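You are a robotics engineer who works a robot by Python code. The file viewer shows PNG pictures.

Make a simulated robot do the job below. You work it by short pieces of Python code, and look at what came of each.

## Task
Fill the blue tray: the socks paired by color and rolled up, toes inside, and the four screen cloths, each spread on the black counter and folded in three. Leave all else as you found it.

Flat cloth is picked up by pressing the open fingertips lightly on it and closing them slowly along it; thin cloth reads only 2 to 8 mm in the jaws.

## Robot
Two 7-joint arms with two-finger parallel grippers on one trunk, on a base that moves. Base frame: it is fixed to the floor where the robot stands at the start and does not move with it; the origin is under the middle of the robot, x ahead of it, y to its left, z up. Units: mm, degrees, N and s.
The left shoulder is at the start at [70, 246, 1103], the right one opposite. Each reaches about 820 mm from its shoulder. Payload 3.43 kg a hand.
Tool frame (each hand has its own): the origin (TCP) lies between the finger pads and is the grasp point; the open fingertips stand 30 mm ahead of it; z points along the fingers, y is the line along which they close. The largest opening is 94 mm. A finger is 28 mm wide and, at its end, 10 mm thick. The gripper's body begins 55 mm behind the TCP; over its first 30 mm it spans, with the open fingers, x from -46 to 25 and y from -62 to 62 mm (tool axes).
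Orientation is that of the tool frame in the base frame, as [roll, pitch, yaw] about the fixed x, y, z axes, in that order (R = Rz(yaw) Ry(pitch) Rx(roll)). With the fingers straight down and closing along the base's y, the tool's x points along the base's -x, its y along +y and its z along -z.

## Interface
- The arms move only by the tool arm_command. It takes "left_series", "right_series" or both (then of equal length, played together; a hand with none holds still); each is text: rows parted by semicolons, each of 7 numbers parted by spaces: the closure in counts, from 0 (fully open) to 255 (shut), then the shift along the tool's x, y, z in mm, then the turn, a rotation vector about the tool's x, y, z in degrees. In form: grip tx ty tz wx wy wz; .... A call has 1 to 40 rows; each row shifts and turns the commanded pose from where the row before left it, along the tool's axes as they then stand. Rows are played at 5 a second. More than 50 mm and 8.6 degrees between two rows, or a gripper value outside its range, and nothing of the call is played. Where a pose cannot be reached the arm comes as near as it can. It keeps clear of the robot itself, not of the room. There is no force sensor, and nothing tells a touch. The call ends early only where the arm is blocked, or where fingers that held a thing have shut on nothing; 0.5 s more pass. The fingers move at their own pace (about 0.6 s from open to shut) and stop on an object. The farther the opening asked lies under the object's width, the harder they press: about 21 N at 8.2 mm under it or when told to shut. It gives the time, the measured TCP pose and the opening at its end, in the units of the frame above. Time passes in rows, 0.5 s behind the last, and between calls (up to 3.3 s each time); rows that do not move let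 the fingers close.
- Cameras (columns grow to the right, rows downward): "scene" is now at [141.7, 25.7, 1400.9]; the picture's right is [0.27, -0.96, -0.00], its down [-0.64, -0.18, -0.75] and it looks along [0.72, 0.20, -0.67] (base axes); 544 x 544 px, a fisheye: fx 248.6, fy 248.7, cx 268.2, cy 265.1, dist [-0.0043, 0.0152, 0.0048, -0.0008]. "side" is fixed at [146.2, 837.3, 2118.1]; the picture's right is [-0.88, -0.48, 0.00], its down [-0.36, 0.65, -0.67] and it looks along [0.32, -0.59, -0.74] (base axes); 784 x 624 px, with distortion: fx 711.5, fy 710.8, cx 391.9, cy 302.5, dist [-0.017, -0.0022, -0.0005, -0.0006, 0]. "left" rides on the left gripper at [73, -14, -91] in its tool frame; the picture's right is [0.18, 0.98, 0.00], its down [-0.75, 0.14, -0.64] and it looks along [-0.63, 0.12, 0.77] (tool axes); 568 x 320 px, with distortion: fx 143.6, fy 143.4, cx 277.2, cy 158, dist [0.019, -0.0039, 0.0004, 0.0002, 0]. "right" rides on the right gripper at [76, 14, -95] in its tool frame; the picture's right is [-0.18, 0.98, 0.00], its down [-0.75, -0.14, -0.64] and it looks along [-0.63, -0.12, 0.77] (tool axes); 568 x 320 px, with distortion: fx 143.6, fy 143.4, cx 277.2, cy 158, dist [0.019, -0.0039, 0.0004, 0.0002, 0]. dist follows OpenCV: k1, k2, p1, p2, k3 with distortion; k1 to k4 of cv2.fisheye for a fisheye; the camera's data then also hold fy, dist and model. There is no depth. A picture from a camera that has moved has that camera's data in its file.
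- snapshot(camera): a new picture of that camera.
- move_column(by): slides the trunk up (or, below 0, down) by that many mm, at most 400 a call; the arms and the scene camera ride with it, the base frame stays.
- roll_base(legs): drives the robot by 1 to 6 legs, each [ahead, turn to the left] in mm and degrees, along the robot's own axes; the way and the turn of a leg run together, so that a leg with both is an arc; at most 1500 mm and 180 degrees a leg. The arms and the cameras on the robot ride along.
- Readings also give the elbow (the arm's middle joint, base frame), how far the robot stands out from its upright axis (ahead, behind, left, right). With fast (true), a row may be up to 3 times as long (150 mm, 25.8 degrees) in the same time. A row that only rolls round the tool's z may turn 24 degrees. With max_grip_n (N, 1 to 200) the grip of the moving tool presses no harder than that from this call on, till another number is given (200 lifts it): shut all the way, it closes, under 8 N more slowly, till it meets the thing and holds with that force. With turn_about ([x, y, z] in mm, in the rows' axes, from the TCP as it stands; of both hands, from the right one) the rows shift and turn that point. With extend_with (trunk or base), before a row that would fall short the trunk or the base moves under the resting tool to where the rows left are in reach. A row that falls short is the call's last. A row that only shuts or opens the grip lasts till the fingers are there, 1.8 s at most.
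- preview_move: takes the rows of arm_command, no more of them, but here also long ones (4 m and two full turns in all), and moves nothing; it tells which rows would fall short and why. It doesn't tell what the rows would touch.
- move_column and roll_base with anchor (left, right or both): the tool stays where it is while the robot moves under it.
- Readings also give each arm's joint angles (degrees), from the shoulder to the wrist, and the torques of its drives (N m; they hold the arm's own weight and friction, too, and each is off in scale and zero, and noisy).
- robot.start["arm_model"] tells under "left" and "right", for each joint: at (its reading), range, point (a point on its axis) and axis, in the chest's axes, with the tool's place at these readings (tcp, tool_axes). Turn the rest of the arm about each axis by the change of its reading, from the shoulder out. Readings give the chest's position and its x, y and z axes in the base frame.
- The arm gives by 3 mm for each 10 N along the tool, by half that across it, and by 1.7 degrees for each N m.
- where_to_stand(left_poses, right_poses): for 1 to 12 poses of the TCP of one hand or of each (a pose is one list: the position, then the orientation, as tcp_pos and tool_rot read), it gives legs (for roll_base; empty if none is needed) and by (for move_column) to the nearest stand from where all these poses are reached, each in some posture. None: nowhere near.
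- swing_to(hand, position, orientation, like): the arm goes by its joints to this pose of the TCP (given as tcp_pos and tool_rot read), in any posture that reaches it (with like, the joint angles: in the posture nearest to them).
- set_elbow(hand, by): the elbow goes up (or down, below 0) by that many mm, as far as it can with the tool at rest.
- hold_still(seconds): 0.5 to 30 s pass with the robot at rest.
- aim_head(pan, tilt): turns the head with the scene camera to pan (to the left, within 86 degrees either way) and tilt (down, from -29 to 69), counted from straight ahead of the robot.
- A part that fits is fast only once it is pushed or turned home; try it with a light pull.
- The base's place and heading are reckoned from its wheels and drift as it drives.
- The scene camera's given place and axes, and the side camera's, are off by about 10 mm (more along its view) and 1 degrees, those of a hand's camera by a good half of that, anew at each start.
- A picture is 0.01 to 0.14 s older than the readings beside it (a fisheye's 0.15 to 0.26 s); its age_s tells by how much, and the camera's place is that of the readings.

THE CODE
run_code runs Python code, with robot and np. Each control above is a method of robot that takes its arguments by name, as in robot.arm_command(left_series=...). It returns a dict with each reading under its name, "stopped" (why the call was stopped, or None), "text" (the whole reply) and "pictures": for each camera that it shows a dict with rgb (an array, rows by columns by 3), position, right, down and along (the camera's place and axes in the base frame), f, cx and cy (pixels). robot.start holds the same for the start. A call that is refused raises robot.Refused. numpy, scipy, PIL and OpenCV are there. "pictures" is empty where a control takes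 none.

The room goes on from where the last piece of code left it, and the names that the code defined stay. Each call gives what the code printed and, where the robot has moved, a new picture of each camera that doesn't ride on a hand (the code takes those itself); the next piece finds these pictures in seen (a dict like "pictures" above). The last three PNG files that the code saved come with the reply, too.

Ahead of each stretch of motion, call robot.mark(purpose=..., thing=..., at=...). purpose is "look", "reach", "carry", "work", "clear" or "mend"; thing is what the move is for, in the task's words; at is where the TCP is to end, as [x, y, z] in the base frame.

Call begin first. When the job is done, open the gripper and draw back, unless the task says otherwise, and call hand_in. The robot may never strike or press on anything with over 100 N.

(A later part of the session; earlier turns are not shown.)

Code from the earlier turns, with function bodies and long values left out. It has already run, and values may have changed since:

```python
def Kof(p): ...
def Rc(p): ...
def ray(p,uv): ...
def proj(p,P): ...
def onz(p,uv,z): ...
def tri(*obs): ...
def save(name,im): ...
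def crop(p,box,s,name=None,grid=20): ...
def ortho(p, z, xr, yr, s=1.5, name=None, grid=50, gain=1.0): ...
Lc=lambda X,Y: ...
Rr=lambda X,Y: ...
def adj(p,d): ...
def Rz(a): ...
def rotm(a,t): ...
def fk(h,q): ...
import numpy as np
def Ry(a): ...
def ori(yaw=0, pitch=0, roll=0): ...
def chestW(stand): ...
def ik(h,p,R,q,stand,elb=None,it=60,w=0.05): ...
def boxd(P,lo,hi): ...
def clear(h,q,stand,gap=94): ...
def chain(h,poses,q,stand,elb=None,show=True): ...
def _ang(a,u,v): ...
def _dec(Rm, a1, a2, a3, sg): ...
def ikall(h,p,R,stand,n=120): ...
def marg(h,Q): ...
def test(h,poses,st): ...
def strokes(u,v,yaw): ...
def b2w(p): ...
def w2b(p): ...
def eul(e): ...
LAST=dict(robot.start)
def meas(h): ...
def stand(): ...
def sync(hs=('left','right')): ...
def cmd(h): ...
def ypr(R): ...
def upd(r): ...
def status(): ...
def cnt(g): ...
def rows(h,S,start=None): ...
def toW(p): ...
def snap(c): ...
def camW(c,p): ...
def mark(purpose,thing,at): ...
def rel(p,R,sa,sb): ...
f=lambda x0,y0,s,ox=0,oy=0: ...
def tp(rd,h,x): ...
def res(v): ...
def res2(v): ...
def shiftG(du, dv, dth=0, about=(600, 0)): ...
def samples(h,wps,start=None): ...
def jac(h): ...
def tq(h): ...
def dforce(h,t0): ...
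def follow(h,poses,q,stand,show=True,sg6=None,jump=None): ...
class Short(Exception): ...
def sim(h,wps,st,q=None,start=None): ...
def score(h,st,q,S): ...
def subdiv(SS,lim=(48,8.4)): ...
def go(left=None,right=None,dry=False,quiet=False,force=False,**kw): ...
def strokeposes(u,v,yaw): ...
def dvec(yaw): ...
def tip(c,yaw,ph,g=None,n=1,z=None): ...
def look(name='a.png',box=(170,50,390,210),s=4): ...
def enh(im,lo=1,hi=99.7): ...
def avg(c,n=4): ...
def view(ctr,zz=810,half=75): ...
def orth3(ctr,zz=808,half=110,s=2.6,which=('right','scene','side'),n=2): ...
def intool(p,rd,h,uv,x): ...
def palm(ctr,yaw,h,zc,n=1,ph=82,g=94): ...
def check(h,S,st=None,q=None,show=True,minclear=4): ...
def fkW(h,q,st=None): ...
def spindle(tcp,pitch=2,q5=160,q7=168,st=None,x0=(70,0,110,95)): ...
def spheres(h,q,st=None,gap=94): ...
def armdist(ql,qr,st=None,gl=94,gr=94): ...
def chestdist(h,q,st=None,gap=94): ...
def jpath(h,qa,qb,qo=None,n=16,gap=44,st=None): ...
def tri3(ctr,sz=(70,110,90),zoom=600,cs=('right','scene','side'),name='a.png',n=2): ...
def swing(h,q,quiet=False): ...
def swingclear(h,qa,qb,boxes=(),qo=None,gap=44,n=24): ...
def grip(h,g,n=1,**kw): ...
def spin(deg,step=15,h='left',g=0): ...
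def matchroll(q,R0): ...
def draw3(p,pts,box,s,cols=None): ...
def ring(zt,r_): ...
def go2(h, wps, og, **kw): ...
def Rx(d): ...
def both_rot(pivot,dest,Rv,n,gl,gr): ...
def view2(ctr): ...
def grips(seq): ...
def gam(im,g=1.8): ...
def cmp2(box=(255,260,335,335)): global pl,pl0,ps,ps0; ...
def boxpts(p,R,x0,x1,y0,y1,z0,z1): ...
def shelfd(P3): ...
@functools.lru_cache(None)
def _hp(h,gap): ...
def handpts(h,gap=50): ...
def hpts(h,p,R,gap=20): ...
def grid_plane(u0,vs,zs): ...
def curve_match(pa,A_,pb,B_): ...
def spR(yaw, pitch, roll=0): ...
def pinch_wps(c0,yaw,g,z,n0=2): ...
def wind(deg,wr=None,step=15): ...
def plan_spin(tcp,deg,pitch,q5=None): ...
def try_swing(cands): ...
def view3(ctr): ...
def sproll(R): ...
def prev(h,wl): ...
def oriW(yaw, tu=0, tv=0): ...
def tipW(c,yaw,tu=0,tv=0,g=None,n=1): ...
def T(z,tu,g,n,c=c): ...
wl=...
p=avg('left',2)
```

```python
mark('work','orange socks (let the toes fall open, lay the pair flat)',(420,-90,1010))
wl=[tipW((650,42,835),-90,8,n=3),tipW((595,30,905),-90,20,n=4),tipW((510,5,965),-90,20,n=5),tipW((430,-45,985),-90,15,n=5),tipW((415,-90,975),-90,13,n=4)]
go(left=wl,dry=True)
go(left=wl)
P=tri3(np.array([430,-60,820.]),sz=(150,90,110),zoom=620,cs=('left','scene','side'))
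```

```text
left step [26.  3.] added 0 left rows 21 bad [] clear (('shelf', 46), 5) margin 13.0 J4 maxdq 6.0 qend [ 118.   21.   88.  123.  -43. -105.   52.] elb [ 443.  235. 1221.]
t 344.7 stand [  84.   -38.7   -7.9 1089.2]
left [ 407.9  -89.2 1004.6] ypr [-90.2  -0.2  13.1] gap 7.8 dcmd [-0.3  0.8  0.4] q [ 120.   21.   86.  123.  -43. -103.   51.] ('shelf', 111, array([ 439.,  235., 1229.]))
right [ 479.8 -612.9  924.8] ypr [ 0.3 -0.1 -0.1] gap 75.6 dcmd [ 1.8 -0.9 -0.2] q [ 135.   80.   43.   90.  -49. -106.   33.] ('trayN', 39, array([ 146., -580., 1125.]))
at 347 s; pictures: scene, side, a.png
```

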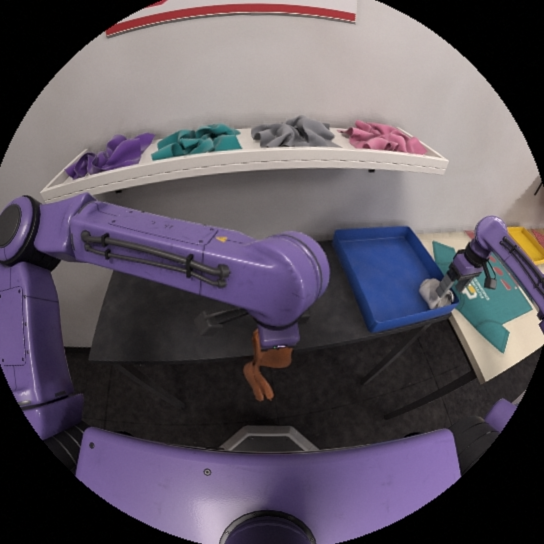

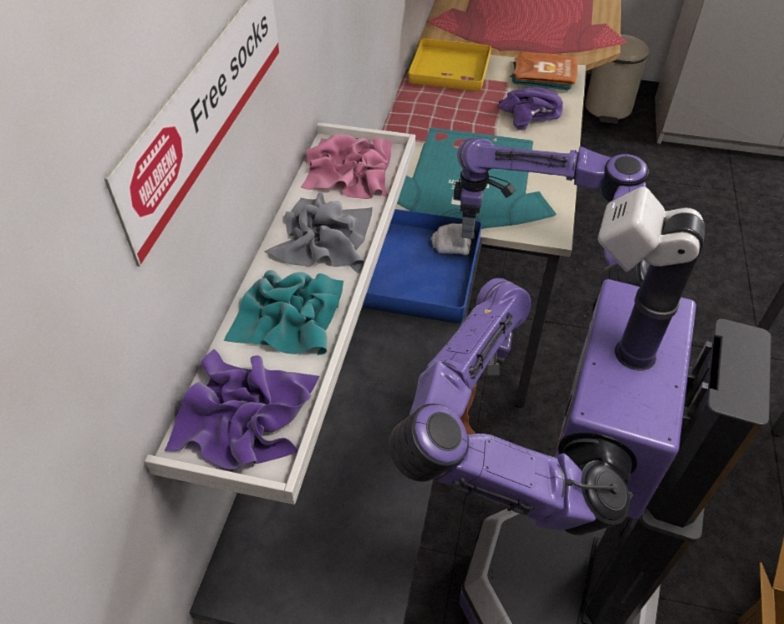

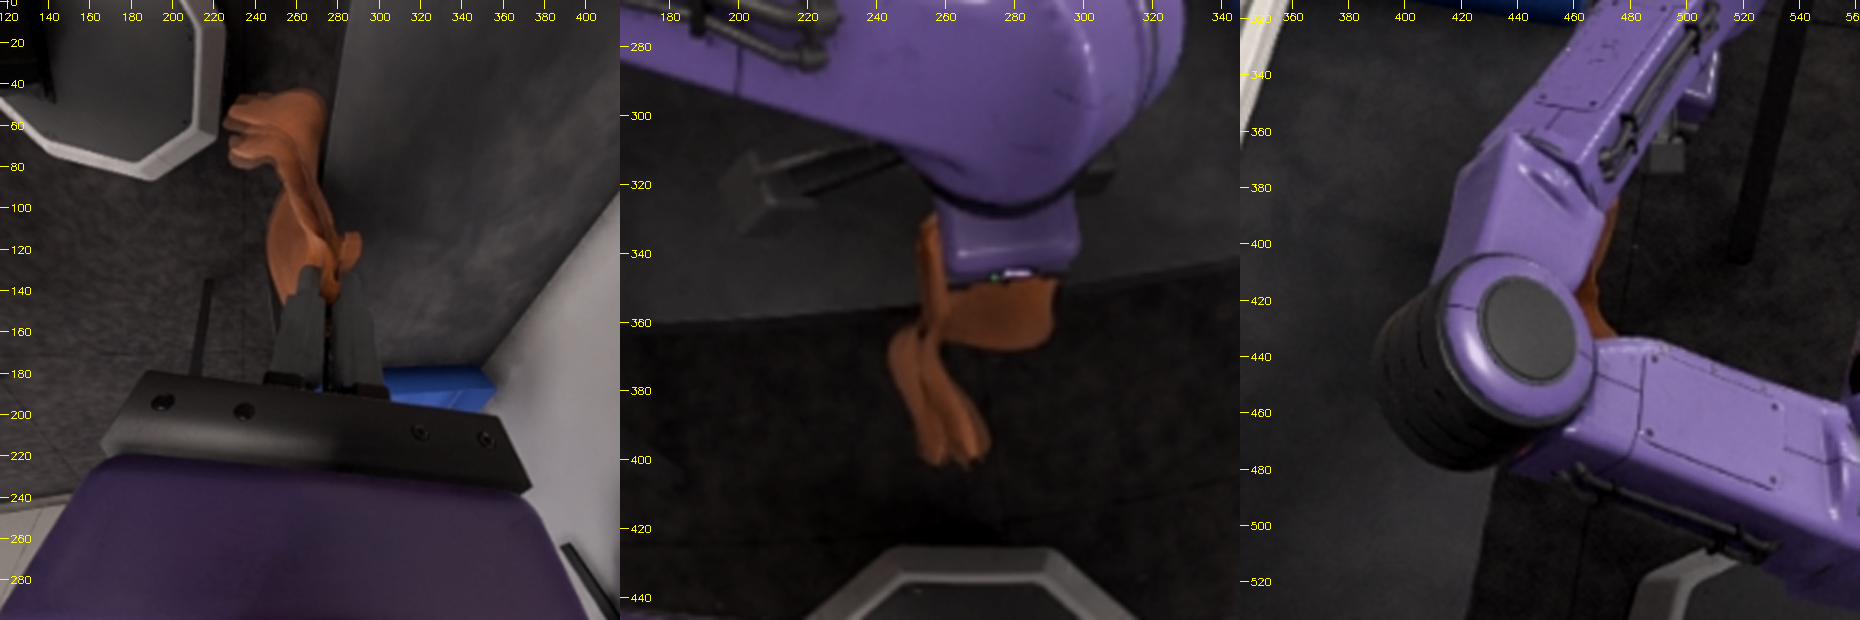

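```python
wl=[tipW((440,-115,900),-90,15,n=5),tipW((500,-130,845),-90,18,n=5),tipW((580,-142,826),-90,22,n=6),tipW((650,-152,822),-90,25,n=6)]
go(left=wl,dry=True)
go(left=wl)
P=tri3(np.array([470,-110,790.]),sz=(150,80,100),zoom=620,cs=('left','scene','side'))
```

```text
left step [19.1  0.7] added 0 left rows 22 bad [] clear (('top', 73), 21) margin 21.0 J4 maxdq 4.0 qend [ 92.   8.  77.  81. -86. -89.  23.] elb [ 477.  166. 1092.]
t 351.8 stand [  83.9  -38.7   -7.9 1089.9]
left [ 636.5 -151.8  848.9] ypr [-90.   -0.   24.9] gap 7.8 dcmd [-0.8  0.2 -0.3] q [ 94.   7.  74.  82. -84. -87.  23.] ('top', 73, array([ 476.,  164., 1103.]))
right [ 479.8 -612.9  924.8] ypr [ 0.3 -0.1 -0.1] gap 75.6 dcmd [ 1.8 -0.9 -0.2] q [ 135.   80.   43.   90.  -49. -106.   33.] ('trayN', 39, array([ 146., -580., 1125.]))
at 352 s; pictures: scene, side, a.png
```

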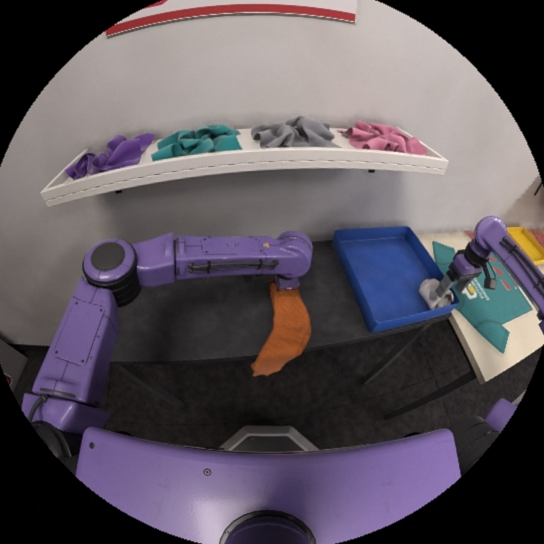

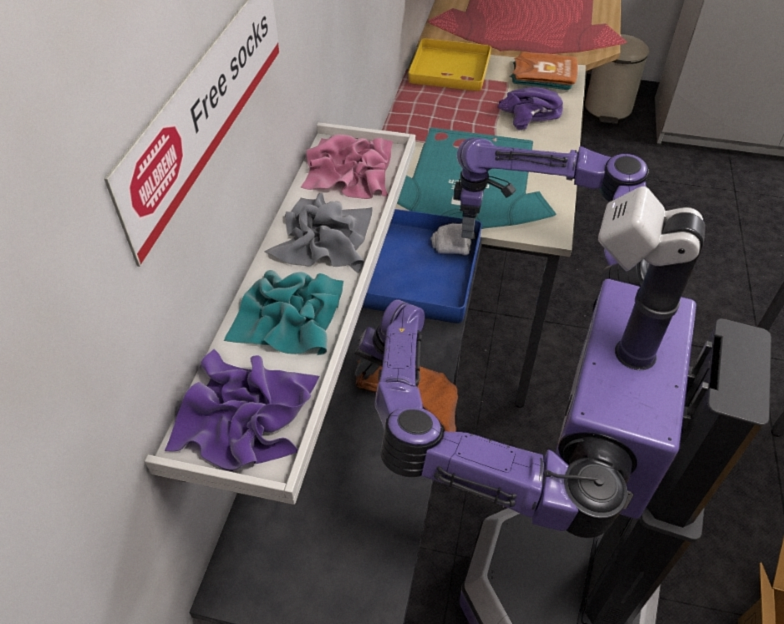

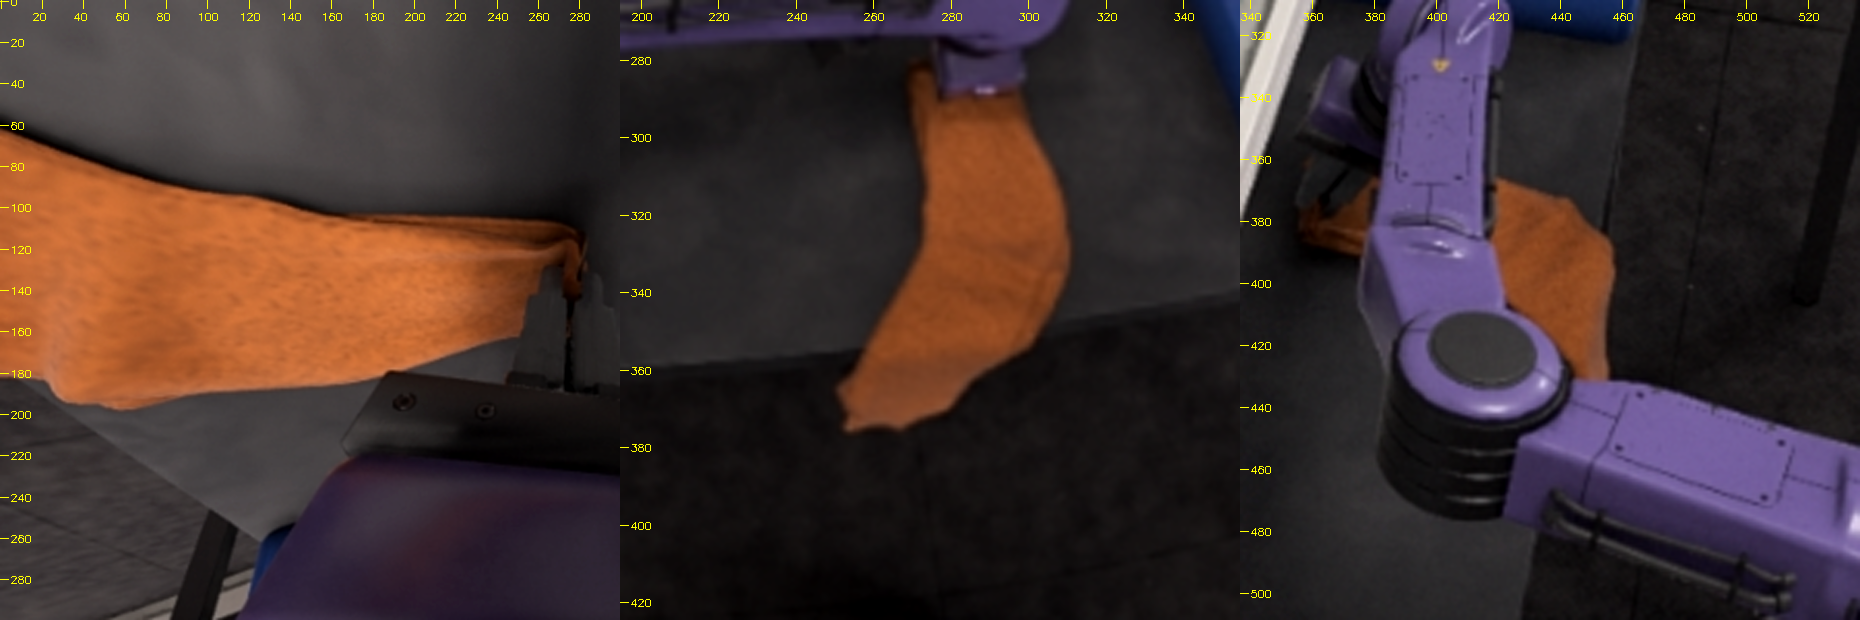

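```python
wl=[tipW((700,-150,818),-84,28,n=4),tipW((742,-138,813),-76,30,n=4)]
go(left=wl,dry=True)
go(left=wl)
sc=avg('scene',3); sd=avg('side',3)
j1=ortho(sc,805,(380,800),(-300,50),s=2,grid=50,gain=1.5); j2=ortho(sd,805,(380,800),(-300,50),s=2,grid=50,gain=1.5)
save('a.png',np.hstack([j1,j2]))
```

```text
left step [14.2  2.1] added 0 left rows 8 bad [] clear (('top', 53), 7) margin 27.0 J2 maxdq 3.0 qend [ 92.   4.  71.  63. -89. -76.  22.] elb [ 474.  145. 1089.]
t 354.2 stand [  83.7  -38.5   -7.9 1091.1]
left [ 725.4 -138.2  839.5] ypr [-74.3   7.9  29. ] gap 7.6 dcmd [-1.6 -0.2  0.5] q [ 89.   4.  75.  64. -92. -78.  22.] ('top', 54, array([ 474.,  149., 1080.]))
right [ 479.6 -612.7  924.8] ypr [ 0.3 -0.1 -0.1] gap 75.6 dcmd [ 1.6 -0.7 -0.2] q [ 135.   80.   43.   90.  -49. -106.   33.] ('trayN', 40, array([ 146., -580., 1126.]))
at 355 s; pictures: scene, side, a.png
```

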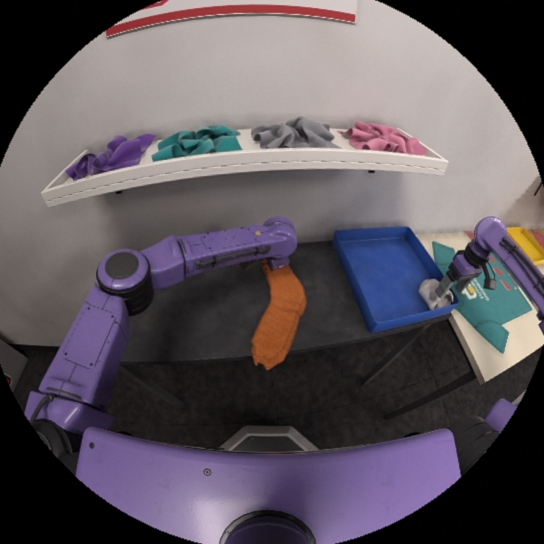

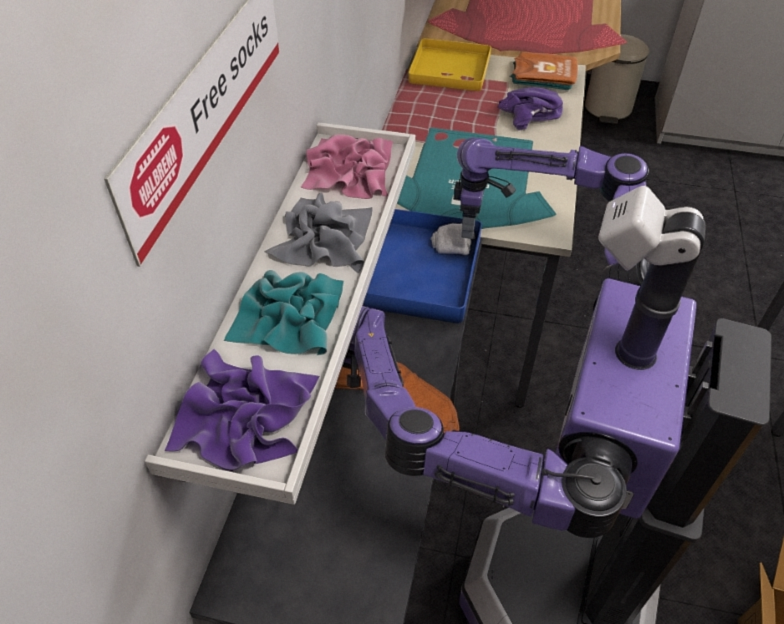

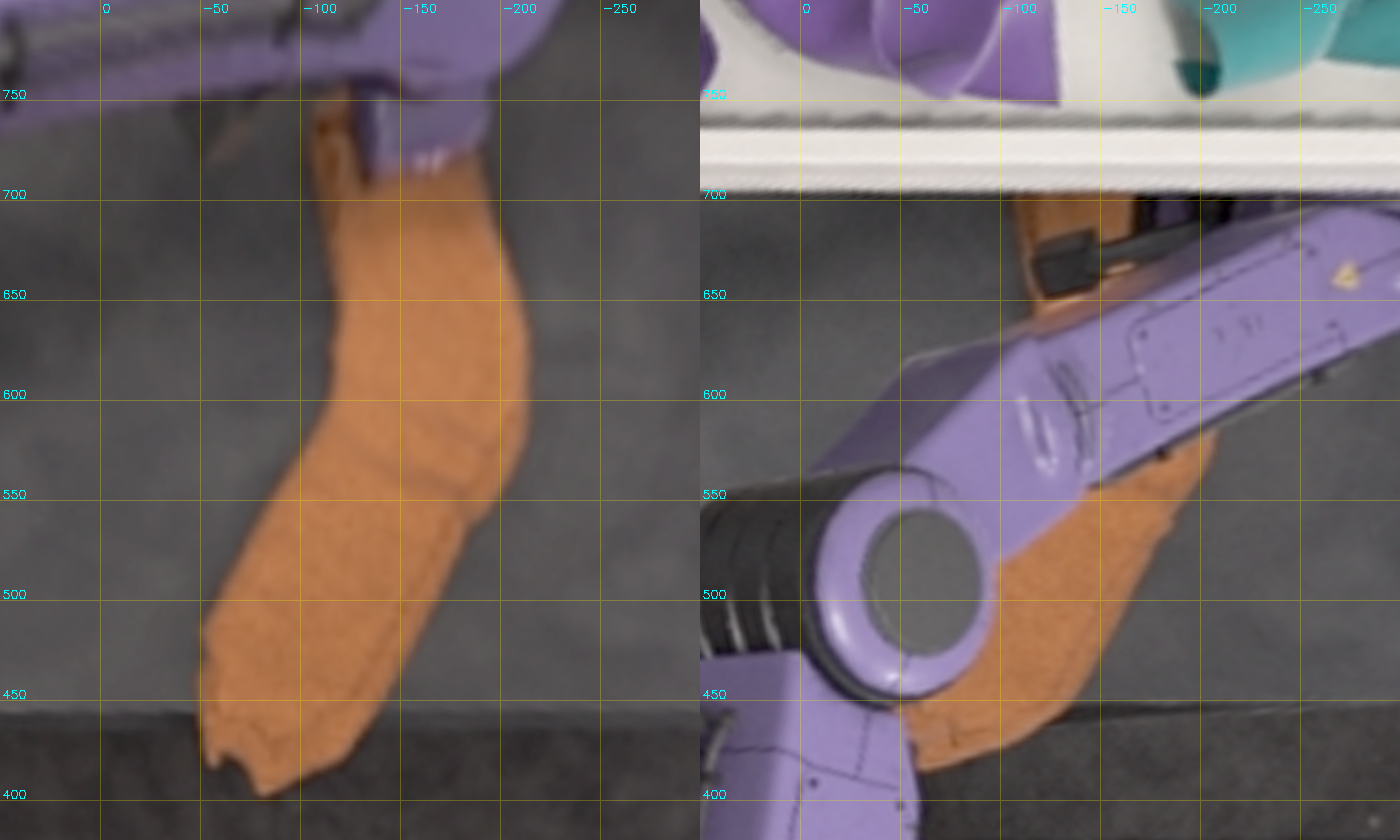

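```python
wl=[tipW((780,-133,812),-76,35,n=4),tipW((780,-133,812),-76,35,g=30,n=2),tipW((765,-125,845),-80,35,g=44,n=2),tipW((690,-110,905),-88,38,g=44,n=4)]
S=subdiv({'left':samples('left',wl)})['left']; qe=check('left',S)
qr=np.array(LAST['right_joint angles'])
qs_=spindle(np.array((362,-178,897.)),pitch=-7,q5=150,q7=87)[0]
print(swingclear('left',qe,qs_,(),qr,44,n=40))
for t in np.linspace(0,1,11):
    q=qe+(qs_-qe)*t; p,R,Ps=fkW('left',q); print(p.round(),R[:,2].round(2),clear('left',q,stand(),44)[:2])
```

```text
left rows 12 bad [] clear (('wall', 26), 5) margin 25.0 J2 maxdq 8.0 qend [102.  16.  75.  92. -92. -89.  28.] elb [ 473.  210. 1141.]
[ 15 192 108]
[ 672. -110.  928.] [ 0.62 -0.   -0.79] ('shelf', 59)
[ 569. -128.  867.] [ 0.13 -0.15 -0.98] ('shelf', 86)
[ 466. -151.  863.] [-0.35 -0.33 -0.88] ('top', 80)
[ 395. -174.  902.] [-0.65 -0.52 -0.56] ('top', 77)
[ 368. -194.  957.] [-0.71 -0.68 -0.17] ('top', 116)
[ 381. -208.  998.] [-0.55 -0.82  0.14] ('top', 113)
[ 412. -214. 1008.] [-0.29 -0.92  0.27] ('top', 98)
[ 437. -213.  986.] [-0.06 -0.97  0.22] ('top', 86)
[ 437. -205.  946.] [ 0.04 -1.    0.06] ('top', 73)
[ 409. -193.  910.] [-0.01 -1.   -0.08] ('top', 15)
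[ 362. -178.  897.] [-0.15 -0.98 -0.12] ('top', 70)
at 355 s; pictures: none, as the robot has not moved
```

```python
wl=[tipW((780,-133,812),-76,35,n=4),tipW((780,-133,812),-76,35,g=30,n=2),tipW((765,-125,845),-80,35,g=50,n=2),tipW((690,-108,920),-88,42,g=60,n=4)]
S=subdiv({'left':samples('left',wl)})['left']; qe=check('left',S)
qs_=spindle(np.array((366,-180,908.)),pitch=-6,q5=155,q7=82)[0]; print(qs_.round(),np.round(sproll(fkW('left',qs_)[1])))
print(swingclear('left',qe,qs_,(),qr,60,n=60))
go(left=wl[:1])
mark('clear','orange socks (cuffs)',(670,-108,942))
go(left=wl[1:])
sc=avg('scene',3); p=avg('left',2)
j1=ortho(sc,805,(380,830),(-300,50),s=2,grid=50,gain=1.5); j2=ortho(p,805,(380,830),(-300,50),s=2,grid=50,gain=1.5)
save('a.png',np.hstack([j1,j2]))
```

```text
left rows 12 bad [] clear (('wall', 26), 5) margin 25.0 J2 maxdq 9.0 qend [104.  17.  74.  95. -94. -90.  32.] elb [ 471.  213. 1151.]
[ 62.  42.  83. 129. 155.   0.  82.] [-98.  -6.   1.]
[ 24 179 110]
t 356.3 stand [  83.3  -38.4   -7.9 1091.1]
left [ 761.3 -133.1  838.2] ypr [-73.3   9.6  33.6] gap 7.6 dcmd [-1.4 -0.1  1.6] q [ 89.   2.  73.  56. -96. -72.  18.] ('wall', 40, array([ 471.,  138., 1076.]))
right [ 479.3 -612.8  925.2] ypr [ 0.2 -0.  -0.1] gap 75.6 dcmd [ 1.3 -0.8  0.2] q [ 135.   80.   43.   90.  -49. -106.   33.] ('trayN', 40, array([ 145., -580., 1126.]))
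t 358.9 stand [  83.9  -38.5   -7.9 1088.8]
left [ 669.4 -107.8  941.5] ypr [-87.6   1.9  42.2] gap 60.2 dcmd [-0.6  0.2 -0.8] q [105.  17.  73.  95. -94. -89.  32.] ('shelf', 62, array([ 470.,  213., 1153.]))
right [ 479.7 -612.9  925.4] ypr [ 0.3 -0.1 -0.1] gap 75.6 dcmd [ 1.7 -0.9  0.4] q [ 135.   80.   44.   90.  -49. -107.   33.] ('trayN', 40, array([ 146., -580., 1124.]))
at 359 s; pictures: scene, side, a.png
```

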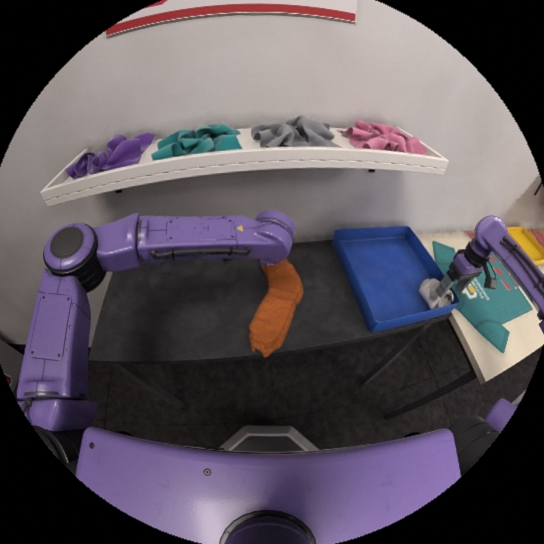

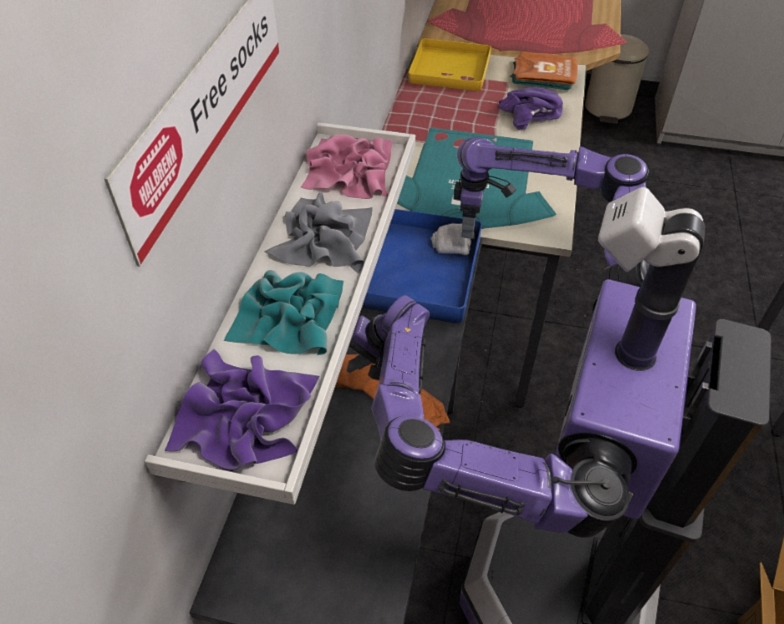

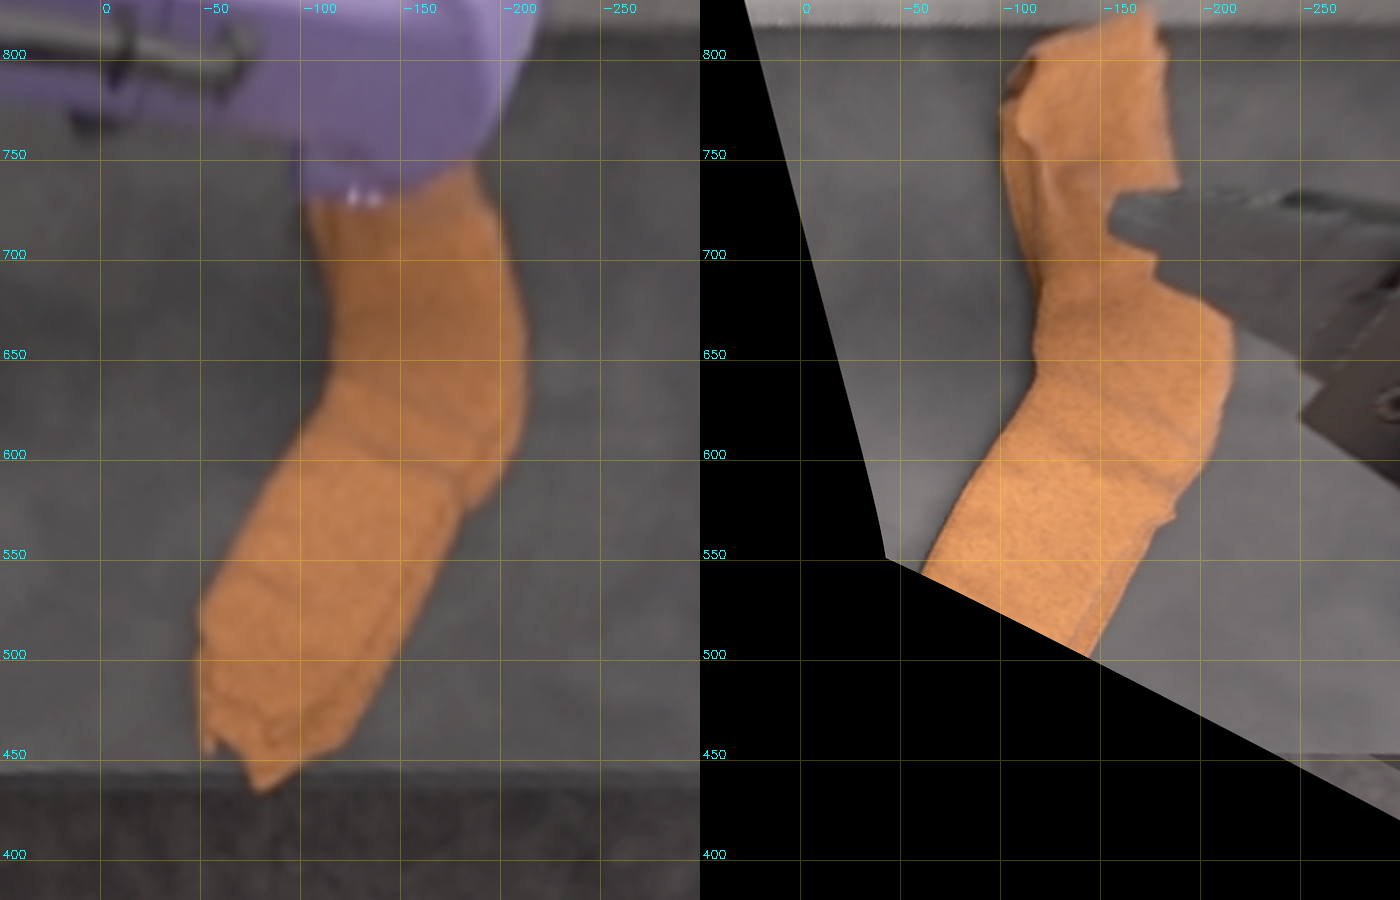

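```python
q0=np.array(LAST['left_joint angles']); print(swingclear('left',q0,qs_,(),np.array(LAST['right_joint angles']),60,n=60))
mark('reach','orange socks (toes)',(366,-180,908))
swing('left',qs_)
print(np.round(sproll(meas('left')[1])))
sc=avg('scene',3); sd=avg('side',3); p=avg('left',2)
j1=ortho(sc,805,(380,830),(-300,50),s=2,grid=50,gain=1.5); j2=ortho(sd,805,(380,830),(-300,50),s=2,grid=50,gain=1.5)
save('a.png',np.hstack([j1,j2]))
```

```text
[ 21 178 110]
[]
t 364.0 stand [  83.9  -38.6   -7.9 1089.7]
left [ 366.  -180.1  906.1] ypr [-98.1  83.8   0.8] gap 60.2 dcmd [0. 0. 0.] q [ 62.  42.  83. 129. 148.  -0.  89.] ('top', 68, array([415., 338., 977.]))
right [ 479.8 -613.   925.1] ypr [ 0.3 -0.1 -0.1] gap 75.6 dcmd [ 1.8 -1.   0.1] q [ 135.   80.   44.   90.  -49. -106.   33.] ('trayN', 40, array([ 146., -580., 1125.]))
[-98.  -6.   1.]
at 364 s; pictures: scene, side, a.png
```

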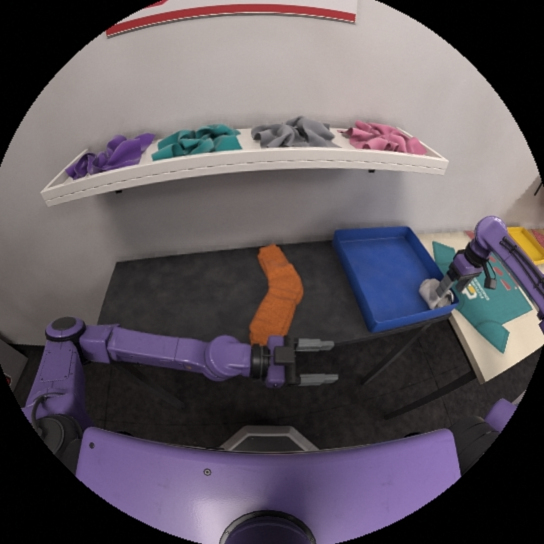

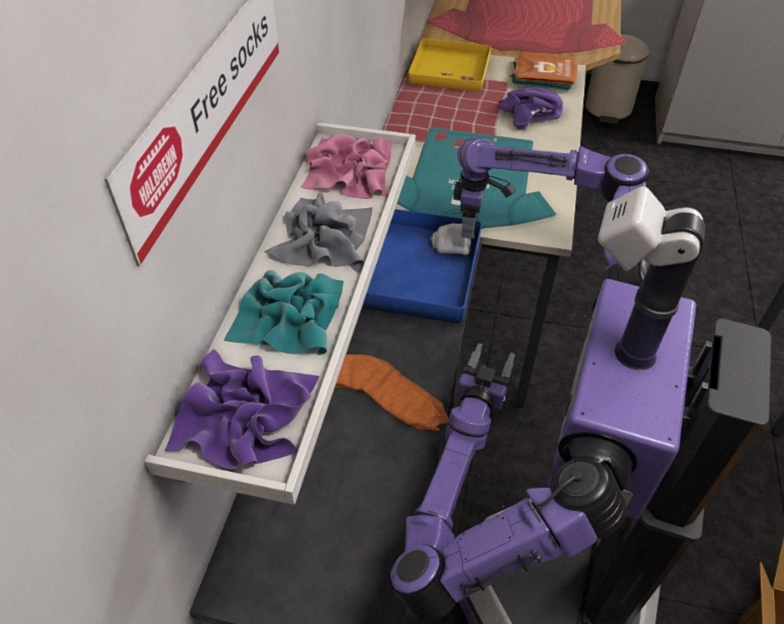

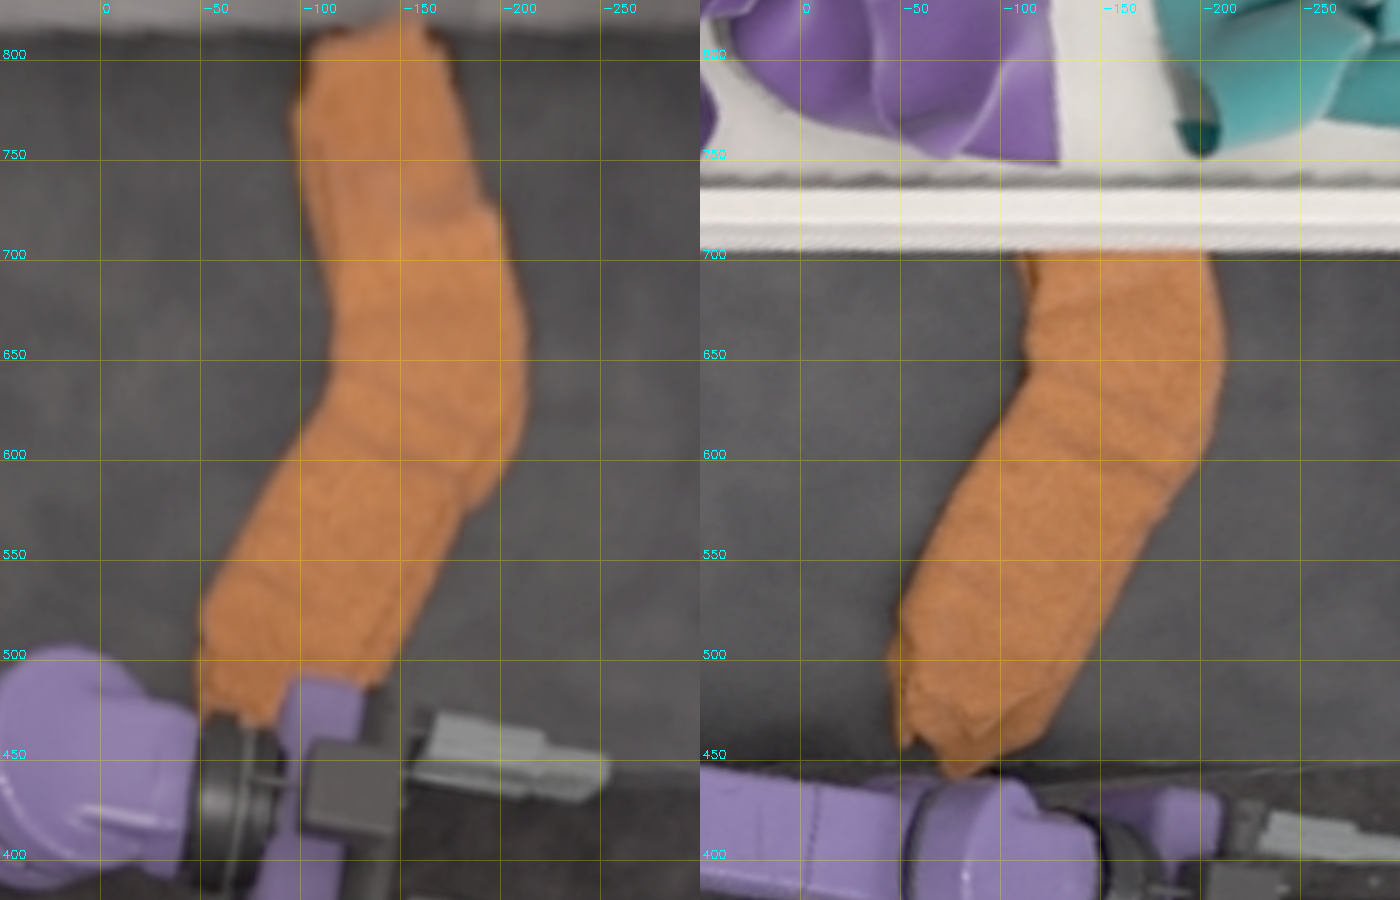

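```python
wr=[(5,(510,-500,930),ori(28,0,0),60),(6,(540,-270,915),ori(62,0,0),44),(5,(542,-125,880),ori(65,0,0),42)]
S=subdiv({'right':samples('right',wr)})['right']; check('right',S)
ql=np.array(LAST['left_joint angles']); o=follow('right',[(s[0],s[1]) for s in S],np.array(LAST['right_joint angles']),stand(),False,jump=45)
print([armdist(ql,x[0],None,60,44) for x in o if x])
S2=samples('right',wr+pinch_wps((542,-106),65,42,801.2)); o=follow('right',[(s[0],s[1]) for s in S2],np.array(LAST['right_joint angles']),stand(),False,jump=45); print([armdist(ql,x[0],None,60,44) for x in o[-12:] if x],o[-1])
prev('right',wr)
```

```text
right rows 16 bad [] clear (('trayL', 36), 8) margin 35.0 J1 maxdq 6.0 qend [110.  19.  65.  98. -49. -83.  23.] elb [ 376. -397. 1176.]
[226, 226, 226, 226, 226, 226, 207, 176, 148, 125, 109, 99, 89, 73, 64, 61]
[56, 56, 56, 56, 56, 57, 57, 57, 57, 57, 57, 57] (array([105.51034368,  14.26602388,  62.49310952,  94.95708092,
       -53.72432924, -77.87304666,  23.02517765]), ('top', 86, array([ 390., -376., 1153.])))
16 every row is in reach
at 364 s; pictures: scene, side
```

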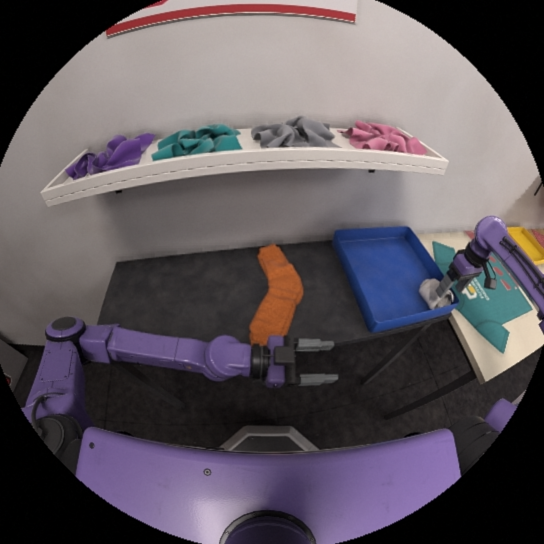

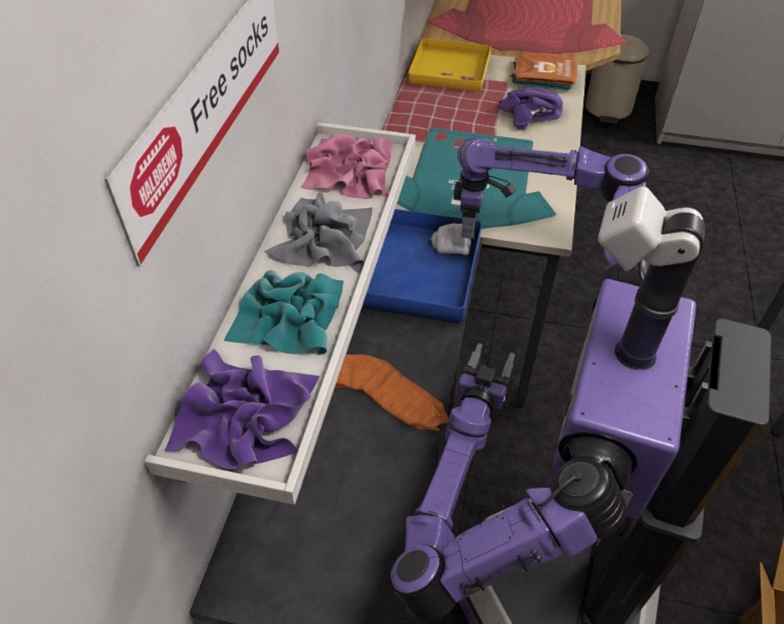

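```python
mark('reach','orange socks (foot)',(542,-106,832))
go(right=wr)
p=avg('right',3)
save('a.png',np.hstack([enh(crop(p,(100,0,460,320),2.5),.5,99.9),ortho(p,806,(400,800),(-280,20),s=2,grid=25,gain=1.3)]))
```

```text
t 367.6 stand [  84.   -38.    -7.9 1089.3]
left [ 366.2 -179.7  906. ] ypr [-98.   84.    0.8] gap 60.2 dcmd [ 0.2  0.4 -0.1] q [ 62.  42.  83. 129. 148.  -0.  89.] ('top', 67, array([415., 339., 977.]))
right [ 541.6 -124.8  878.9] ypr [65.3 -0.1  0.1] gap 43.5 dcmd [-0.4  0.2 -1.1] q [113.  18.  62.  98. -47. -80.  21.] ('shelf', 73, array([ 375., -392., 1186.]))
at 368 s; pictures: scene, side, a.png
```

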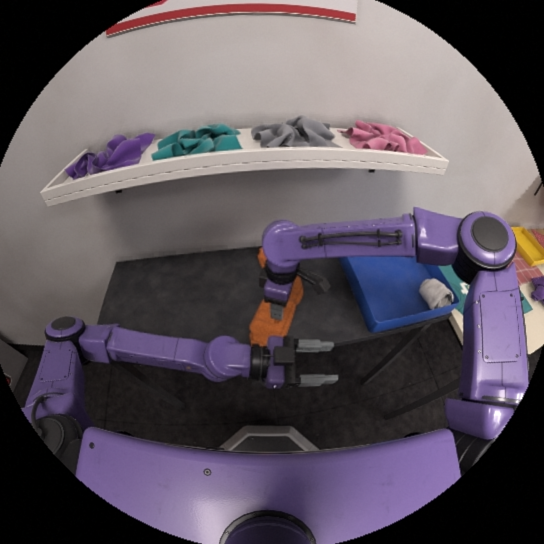

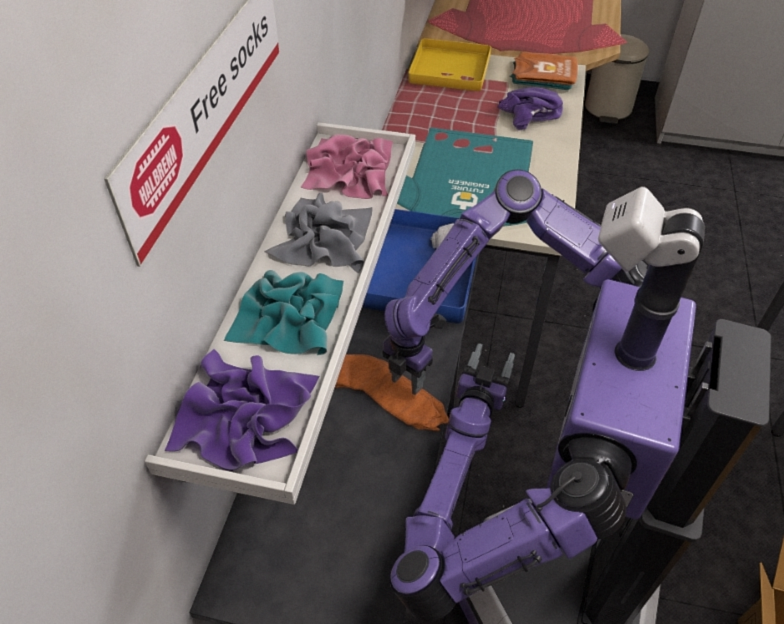

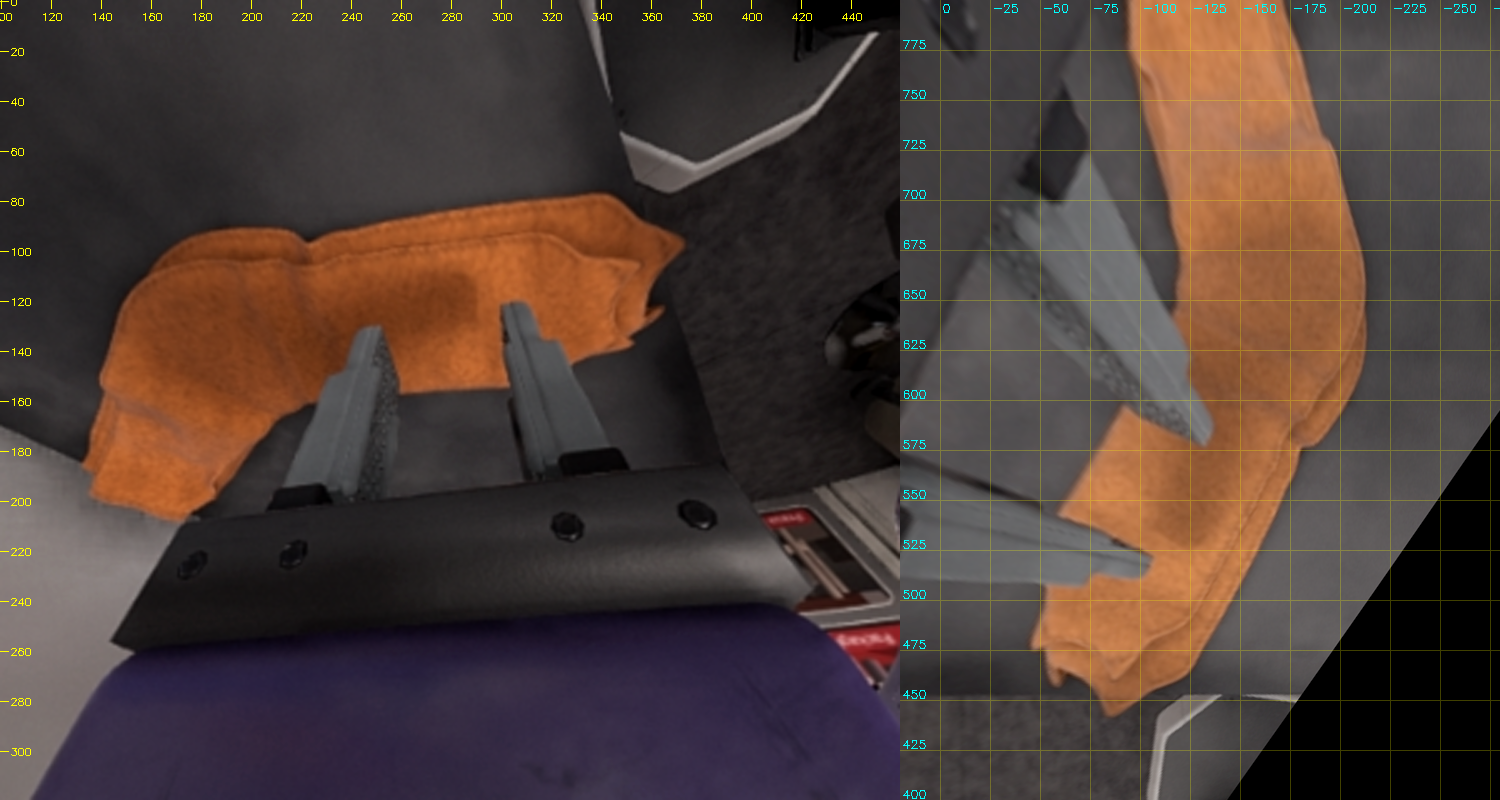

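```python
go(right=pinch_wps((545,-113),65,42,801.3,n0=2))
p=avg('right',2)
save('a.png',enh(crop(p,(160,40,400,220),4),.5,99.9))
```

```text
t 375.8 stand [  83.4  -38.2   -7.9 1089.8]
left [ 365.8 -179.9  906.1] ypr [-98.   83.9   0.9] gap 60.2 dcmd [-0.3  0.2  0. ] q [ 62.  42.  83. 129. 148.  -0.  89.] ('top', 67, array([414., 338., 978.]))
right [ 545.2 -113.5  834.2] ypr [65.4 -0.   0. ] gap 6.2 dcmd [ 0.2 -0.5  0.3] q [107.  14.  60.  95. -52. -76.  20.] ('top', 86, array([ 388., -376., 1162.]))
at 376 s; pictures: scene, side, a.png
```

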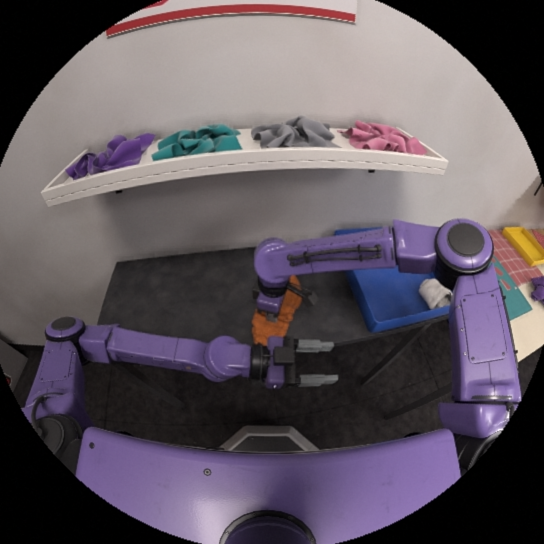

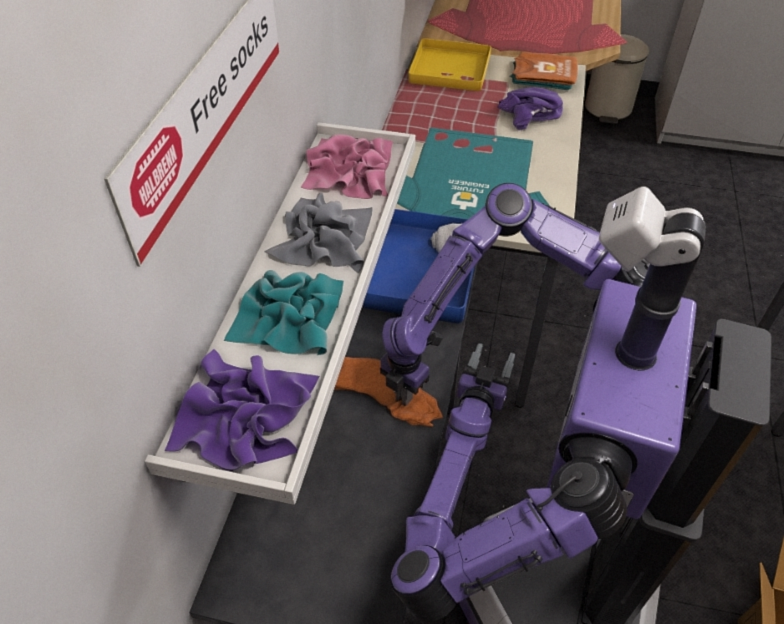

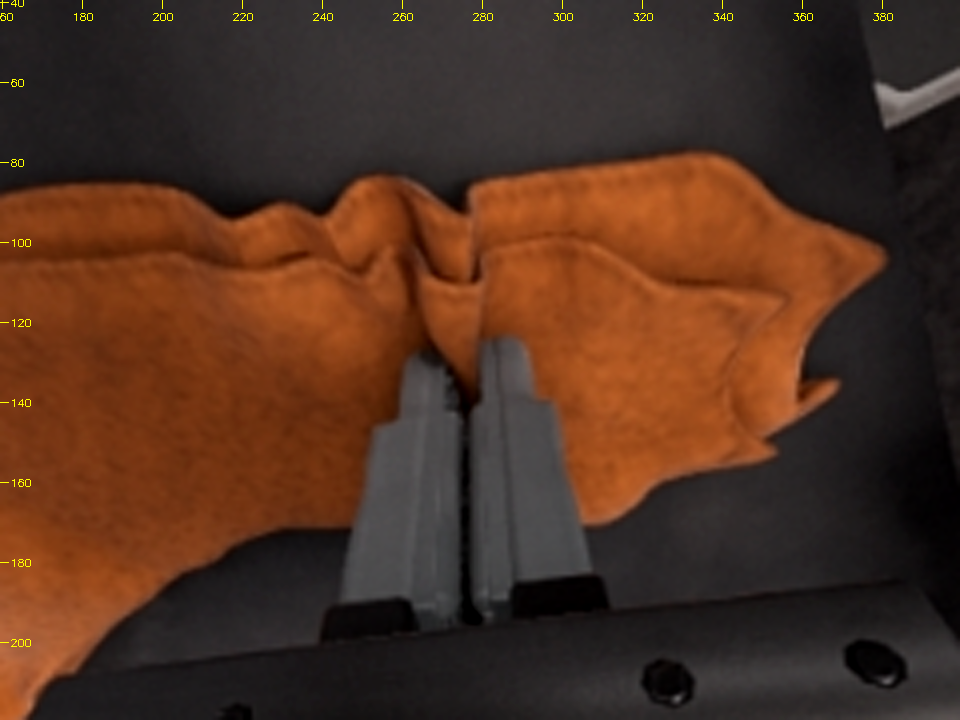

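```python
wr=[tipW((538,-135,850),68,n=3),tipW((515,-195,945),78,n=5),tipW((485,-222,1022),86,n=5),tipW((460,-222,1030),88,n=4)]
pL,RL=cmd('left')
wl=[(6,pL,RL,62),(4,(385,-184,922),spR(-97,-6,0),70),(7,(455,-195,932),spR(-92,-6,0),72)]
SS=subdiv({'left':samples('left',wl),'right':samples('right',wr)})
check('right',SS['right'])
o=follow('right',[(s[0],s[1]) for s in SS['right']],np.array(LAST['right_joint angles']),stand(),False,jump=45)
for s,x in zip(SS['left'],o):
    q=spindle(s[0],pitch=-6,q5=148,q7=89)[0]; print(s[0].round(),np.round(sproll(fkW('left',q)[1])),clear('left',q,stand(),70)[:2],armdist(q,x[0],None,70,8),x[0].round(),x[1][:2])
r=robot.preview_move(left_series=rows('left',SS['left'])[0],right_series=rows('right',SS['right'])[0]); print(r['text'])
```

```text
right rows 17 bad [] clear (('shelf', 38), 6) margin 28.0 J4 maxdq 3.0 qend [ 136.   43.   68.  116.  -22. -106.    3.] elb [ 259. -491. 1249.]
[ 366. -180.  906.] [-98.  -6.   1.] ('top', 67) 60 [109.  16.  61.  96. -51. -77.  20.] ('top', 98)
[ 366. -180.  906.] [-98.  -6.   1.] ('top', 67) 58 [111.  18.  61.  98. -50. -78.  19.] ('shelf', 88)
[ 366. -180.  906.] [-98.  -6.   1.] ('top', 67) 57 [113.  20.  62. 100. -48. -80.  18.] ('shelf', 74)
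[ 366. -180.  906.] [-98.  -6.   1.] ('top', 67) 60 [115.  23.  63. 102. -46. -82.  16.] ('shelf', 62)
[ 366. -180.  906.] [-98.  -6.   1.] ('top', 67) 69 [117.  26.  63. 104. -44. -85.  14.] ('shelf', 51)
[ 366. -180.  906.] [-98.  -6.   1.] ('top', 67) 78 [119.  29.  65. 106. -42. -88.  12.] ('shelf', 42)
[ 368. -180.  908.] [-98.  -6.   1.] ('top', 65) 84 [122.  32.  65. 107. -39. -91.  10.] ('shelf', 38)
[ 372. -181.  913.] [-98.  -6.   2.] ('top', 61) 79 [123.  34.  66. 108. -37. -94.   8.] ('shelf', 38)
[ 379. -183.  918.] [-97.  -6.   4.] ('top', 56) 75 [125.  36.  67. 109. -34. -97.   7.] ('shelf', 43)
[ 385. -184.  922.] [-97.  -6.   5.] ('top', 52) 74 [ 127.   38.   68.  110.  -31. -100.    6.] ('shelf', 48)
[ 393. -185.  924.] [-96.  -6.   6.] ('top', 48) 76 [ 130.   39.   68.  110.  -28. -102.    5.] ('shelf', 54)
[ 404. -187.  926.] [-95.  -6.   7.] ('top', 42) 77 [ 131.   40.   69.  111.  -26. -105.    4.] ('shelf', 56)
[ 416. -189.  928.] [-94.  -6.   7.] ('top', 37) 77 [ 133.   41.   69.  111.  -25. -105.    3.] ('shelf', 62)
[ 428. -191.  929.] [-93.  -6.   8.] ('top', 36) 76 [ 135.   41.   68.  113.  -24. -105.    2.] ('shelf', 69)
[ 440. -193.  930.] [-92.  -6.   9.] ('top', 37) 76 [ 136.   42.   68.  114.  -23. -105.    3.] ('shelf', 76)
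[ 449. -194.  931.] [-91.  -6.   9.] ('top', 38) 78 [ 136.   43.   69.  115.  -23. -106.    3.] ('shelf', 83)
[ 455. -195.  932.] [-90.  -6.  10.] ('top', 37) 80 [ 136.   43.   68.  116.  -22. -106.    3.] ('shelf', 87)
every row is in reach
at 376 s; pictures: scene, side
```

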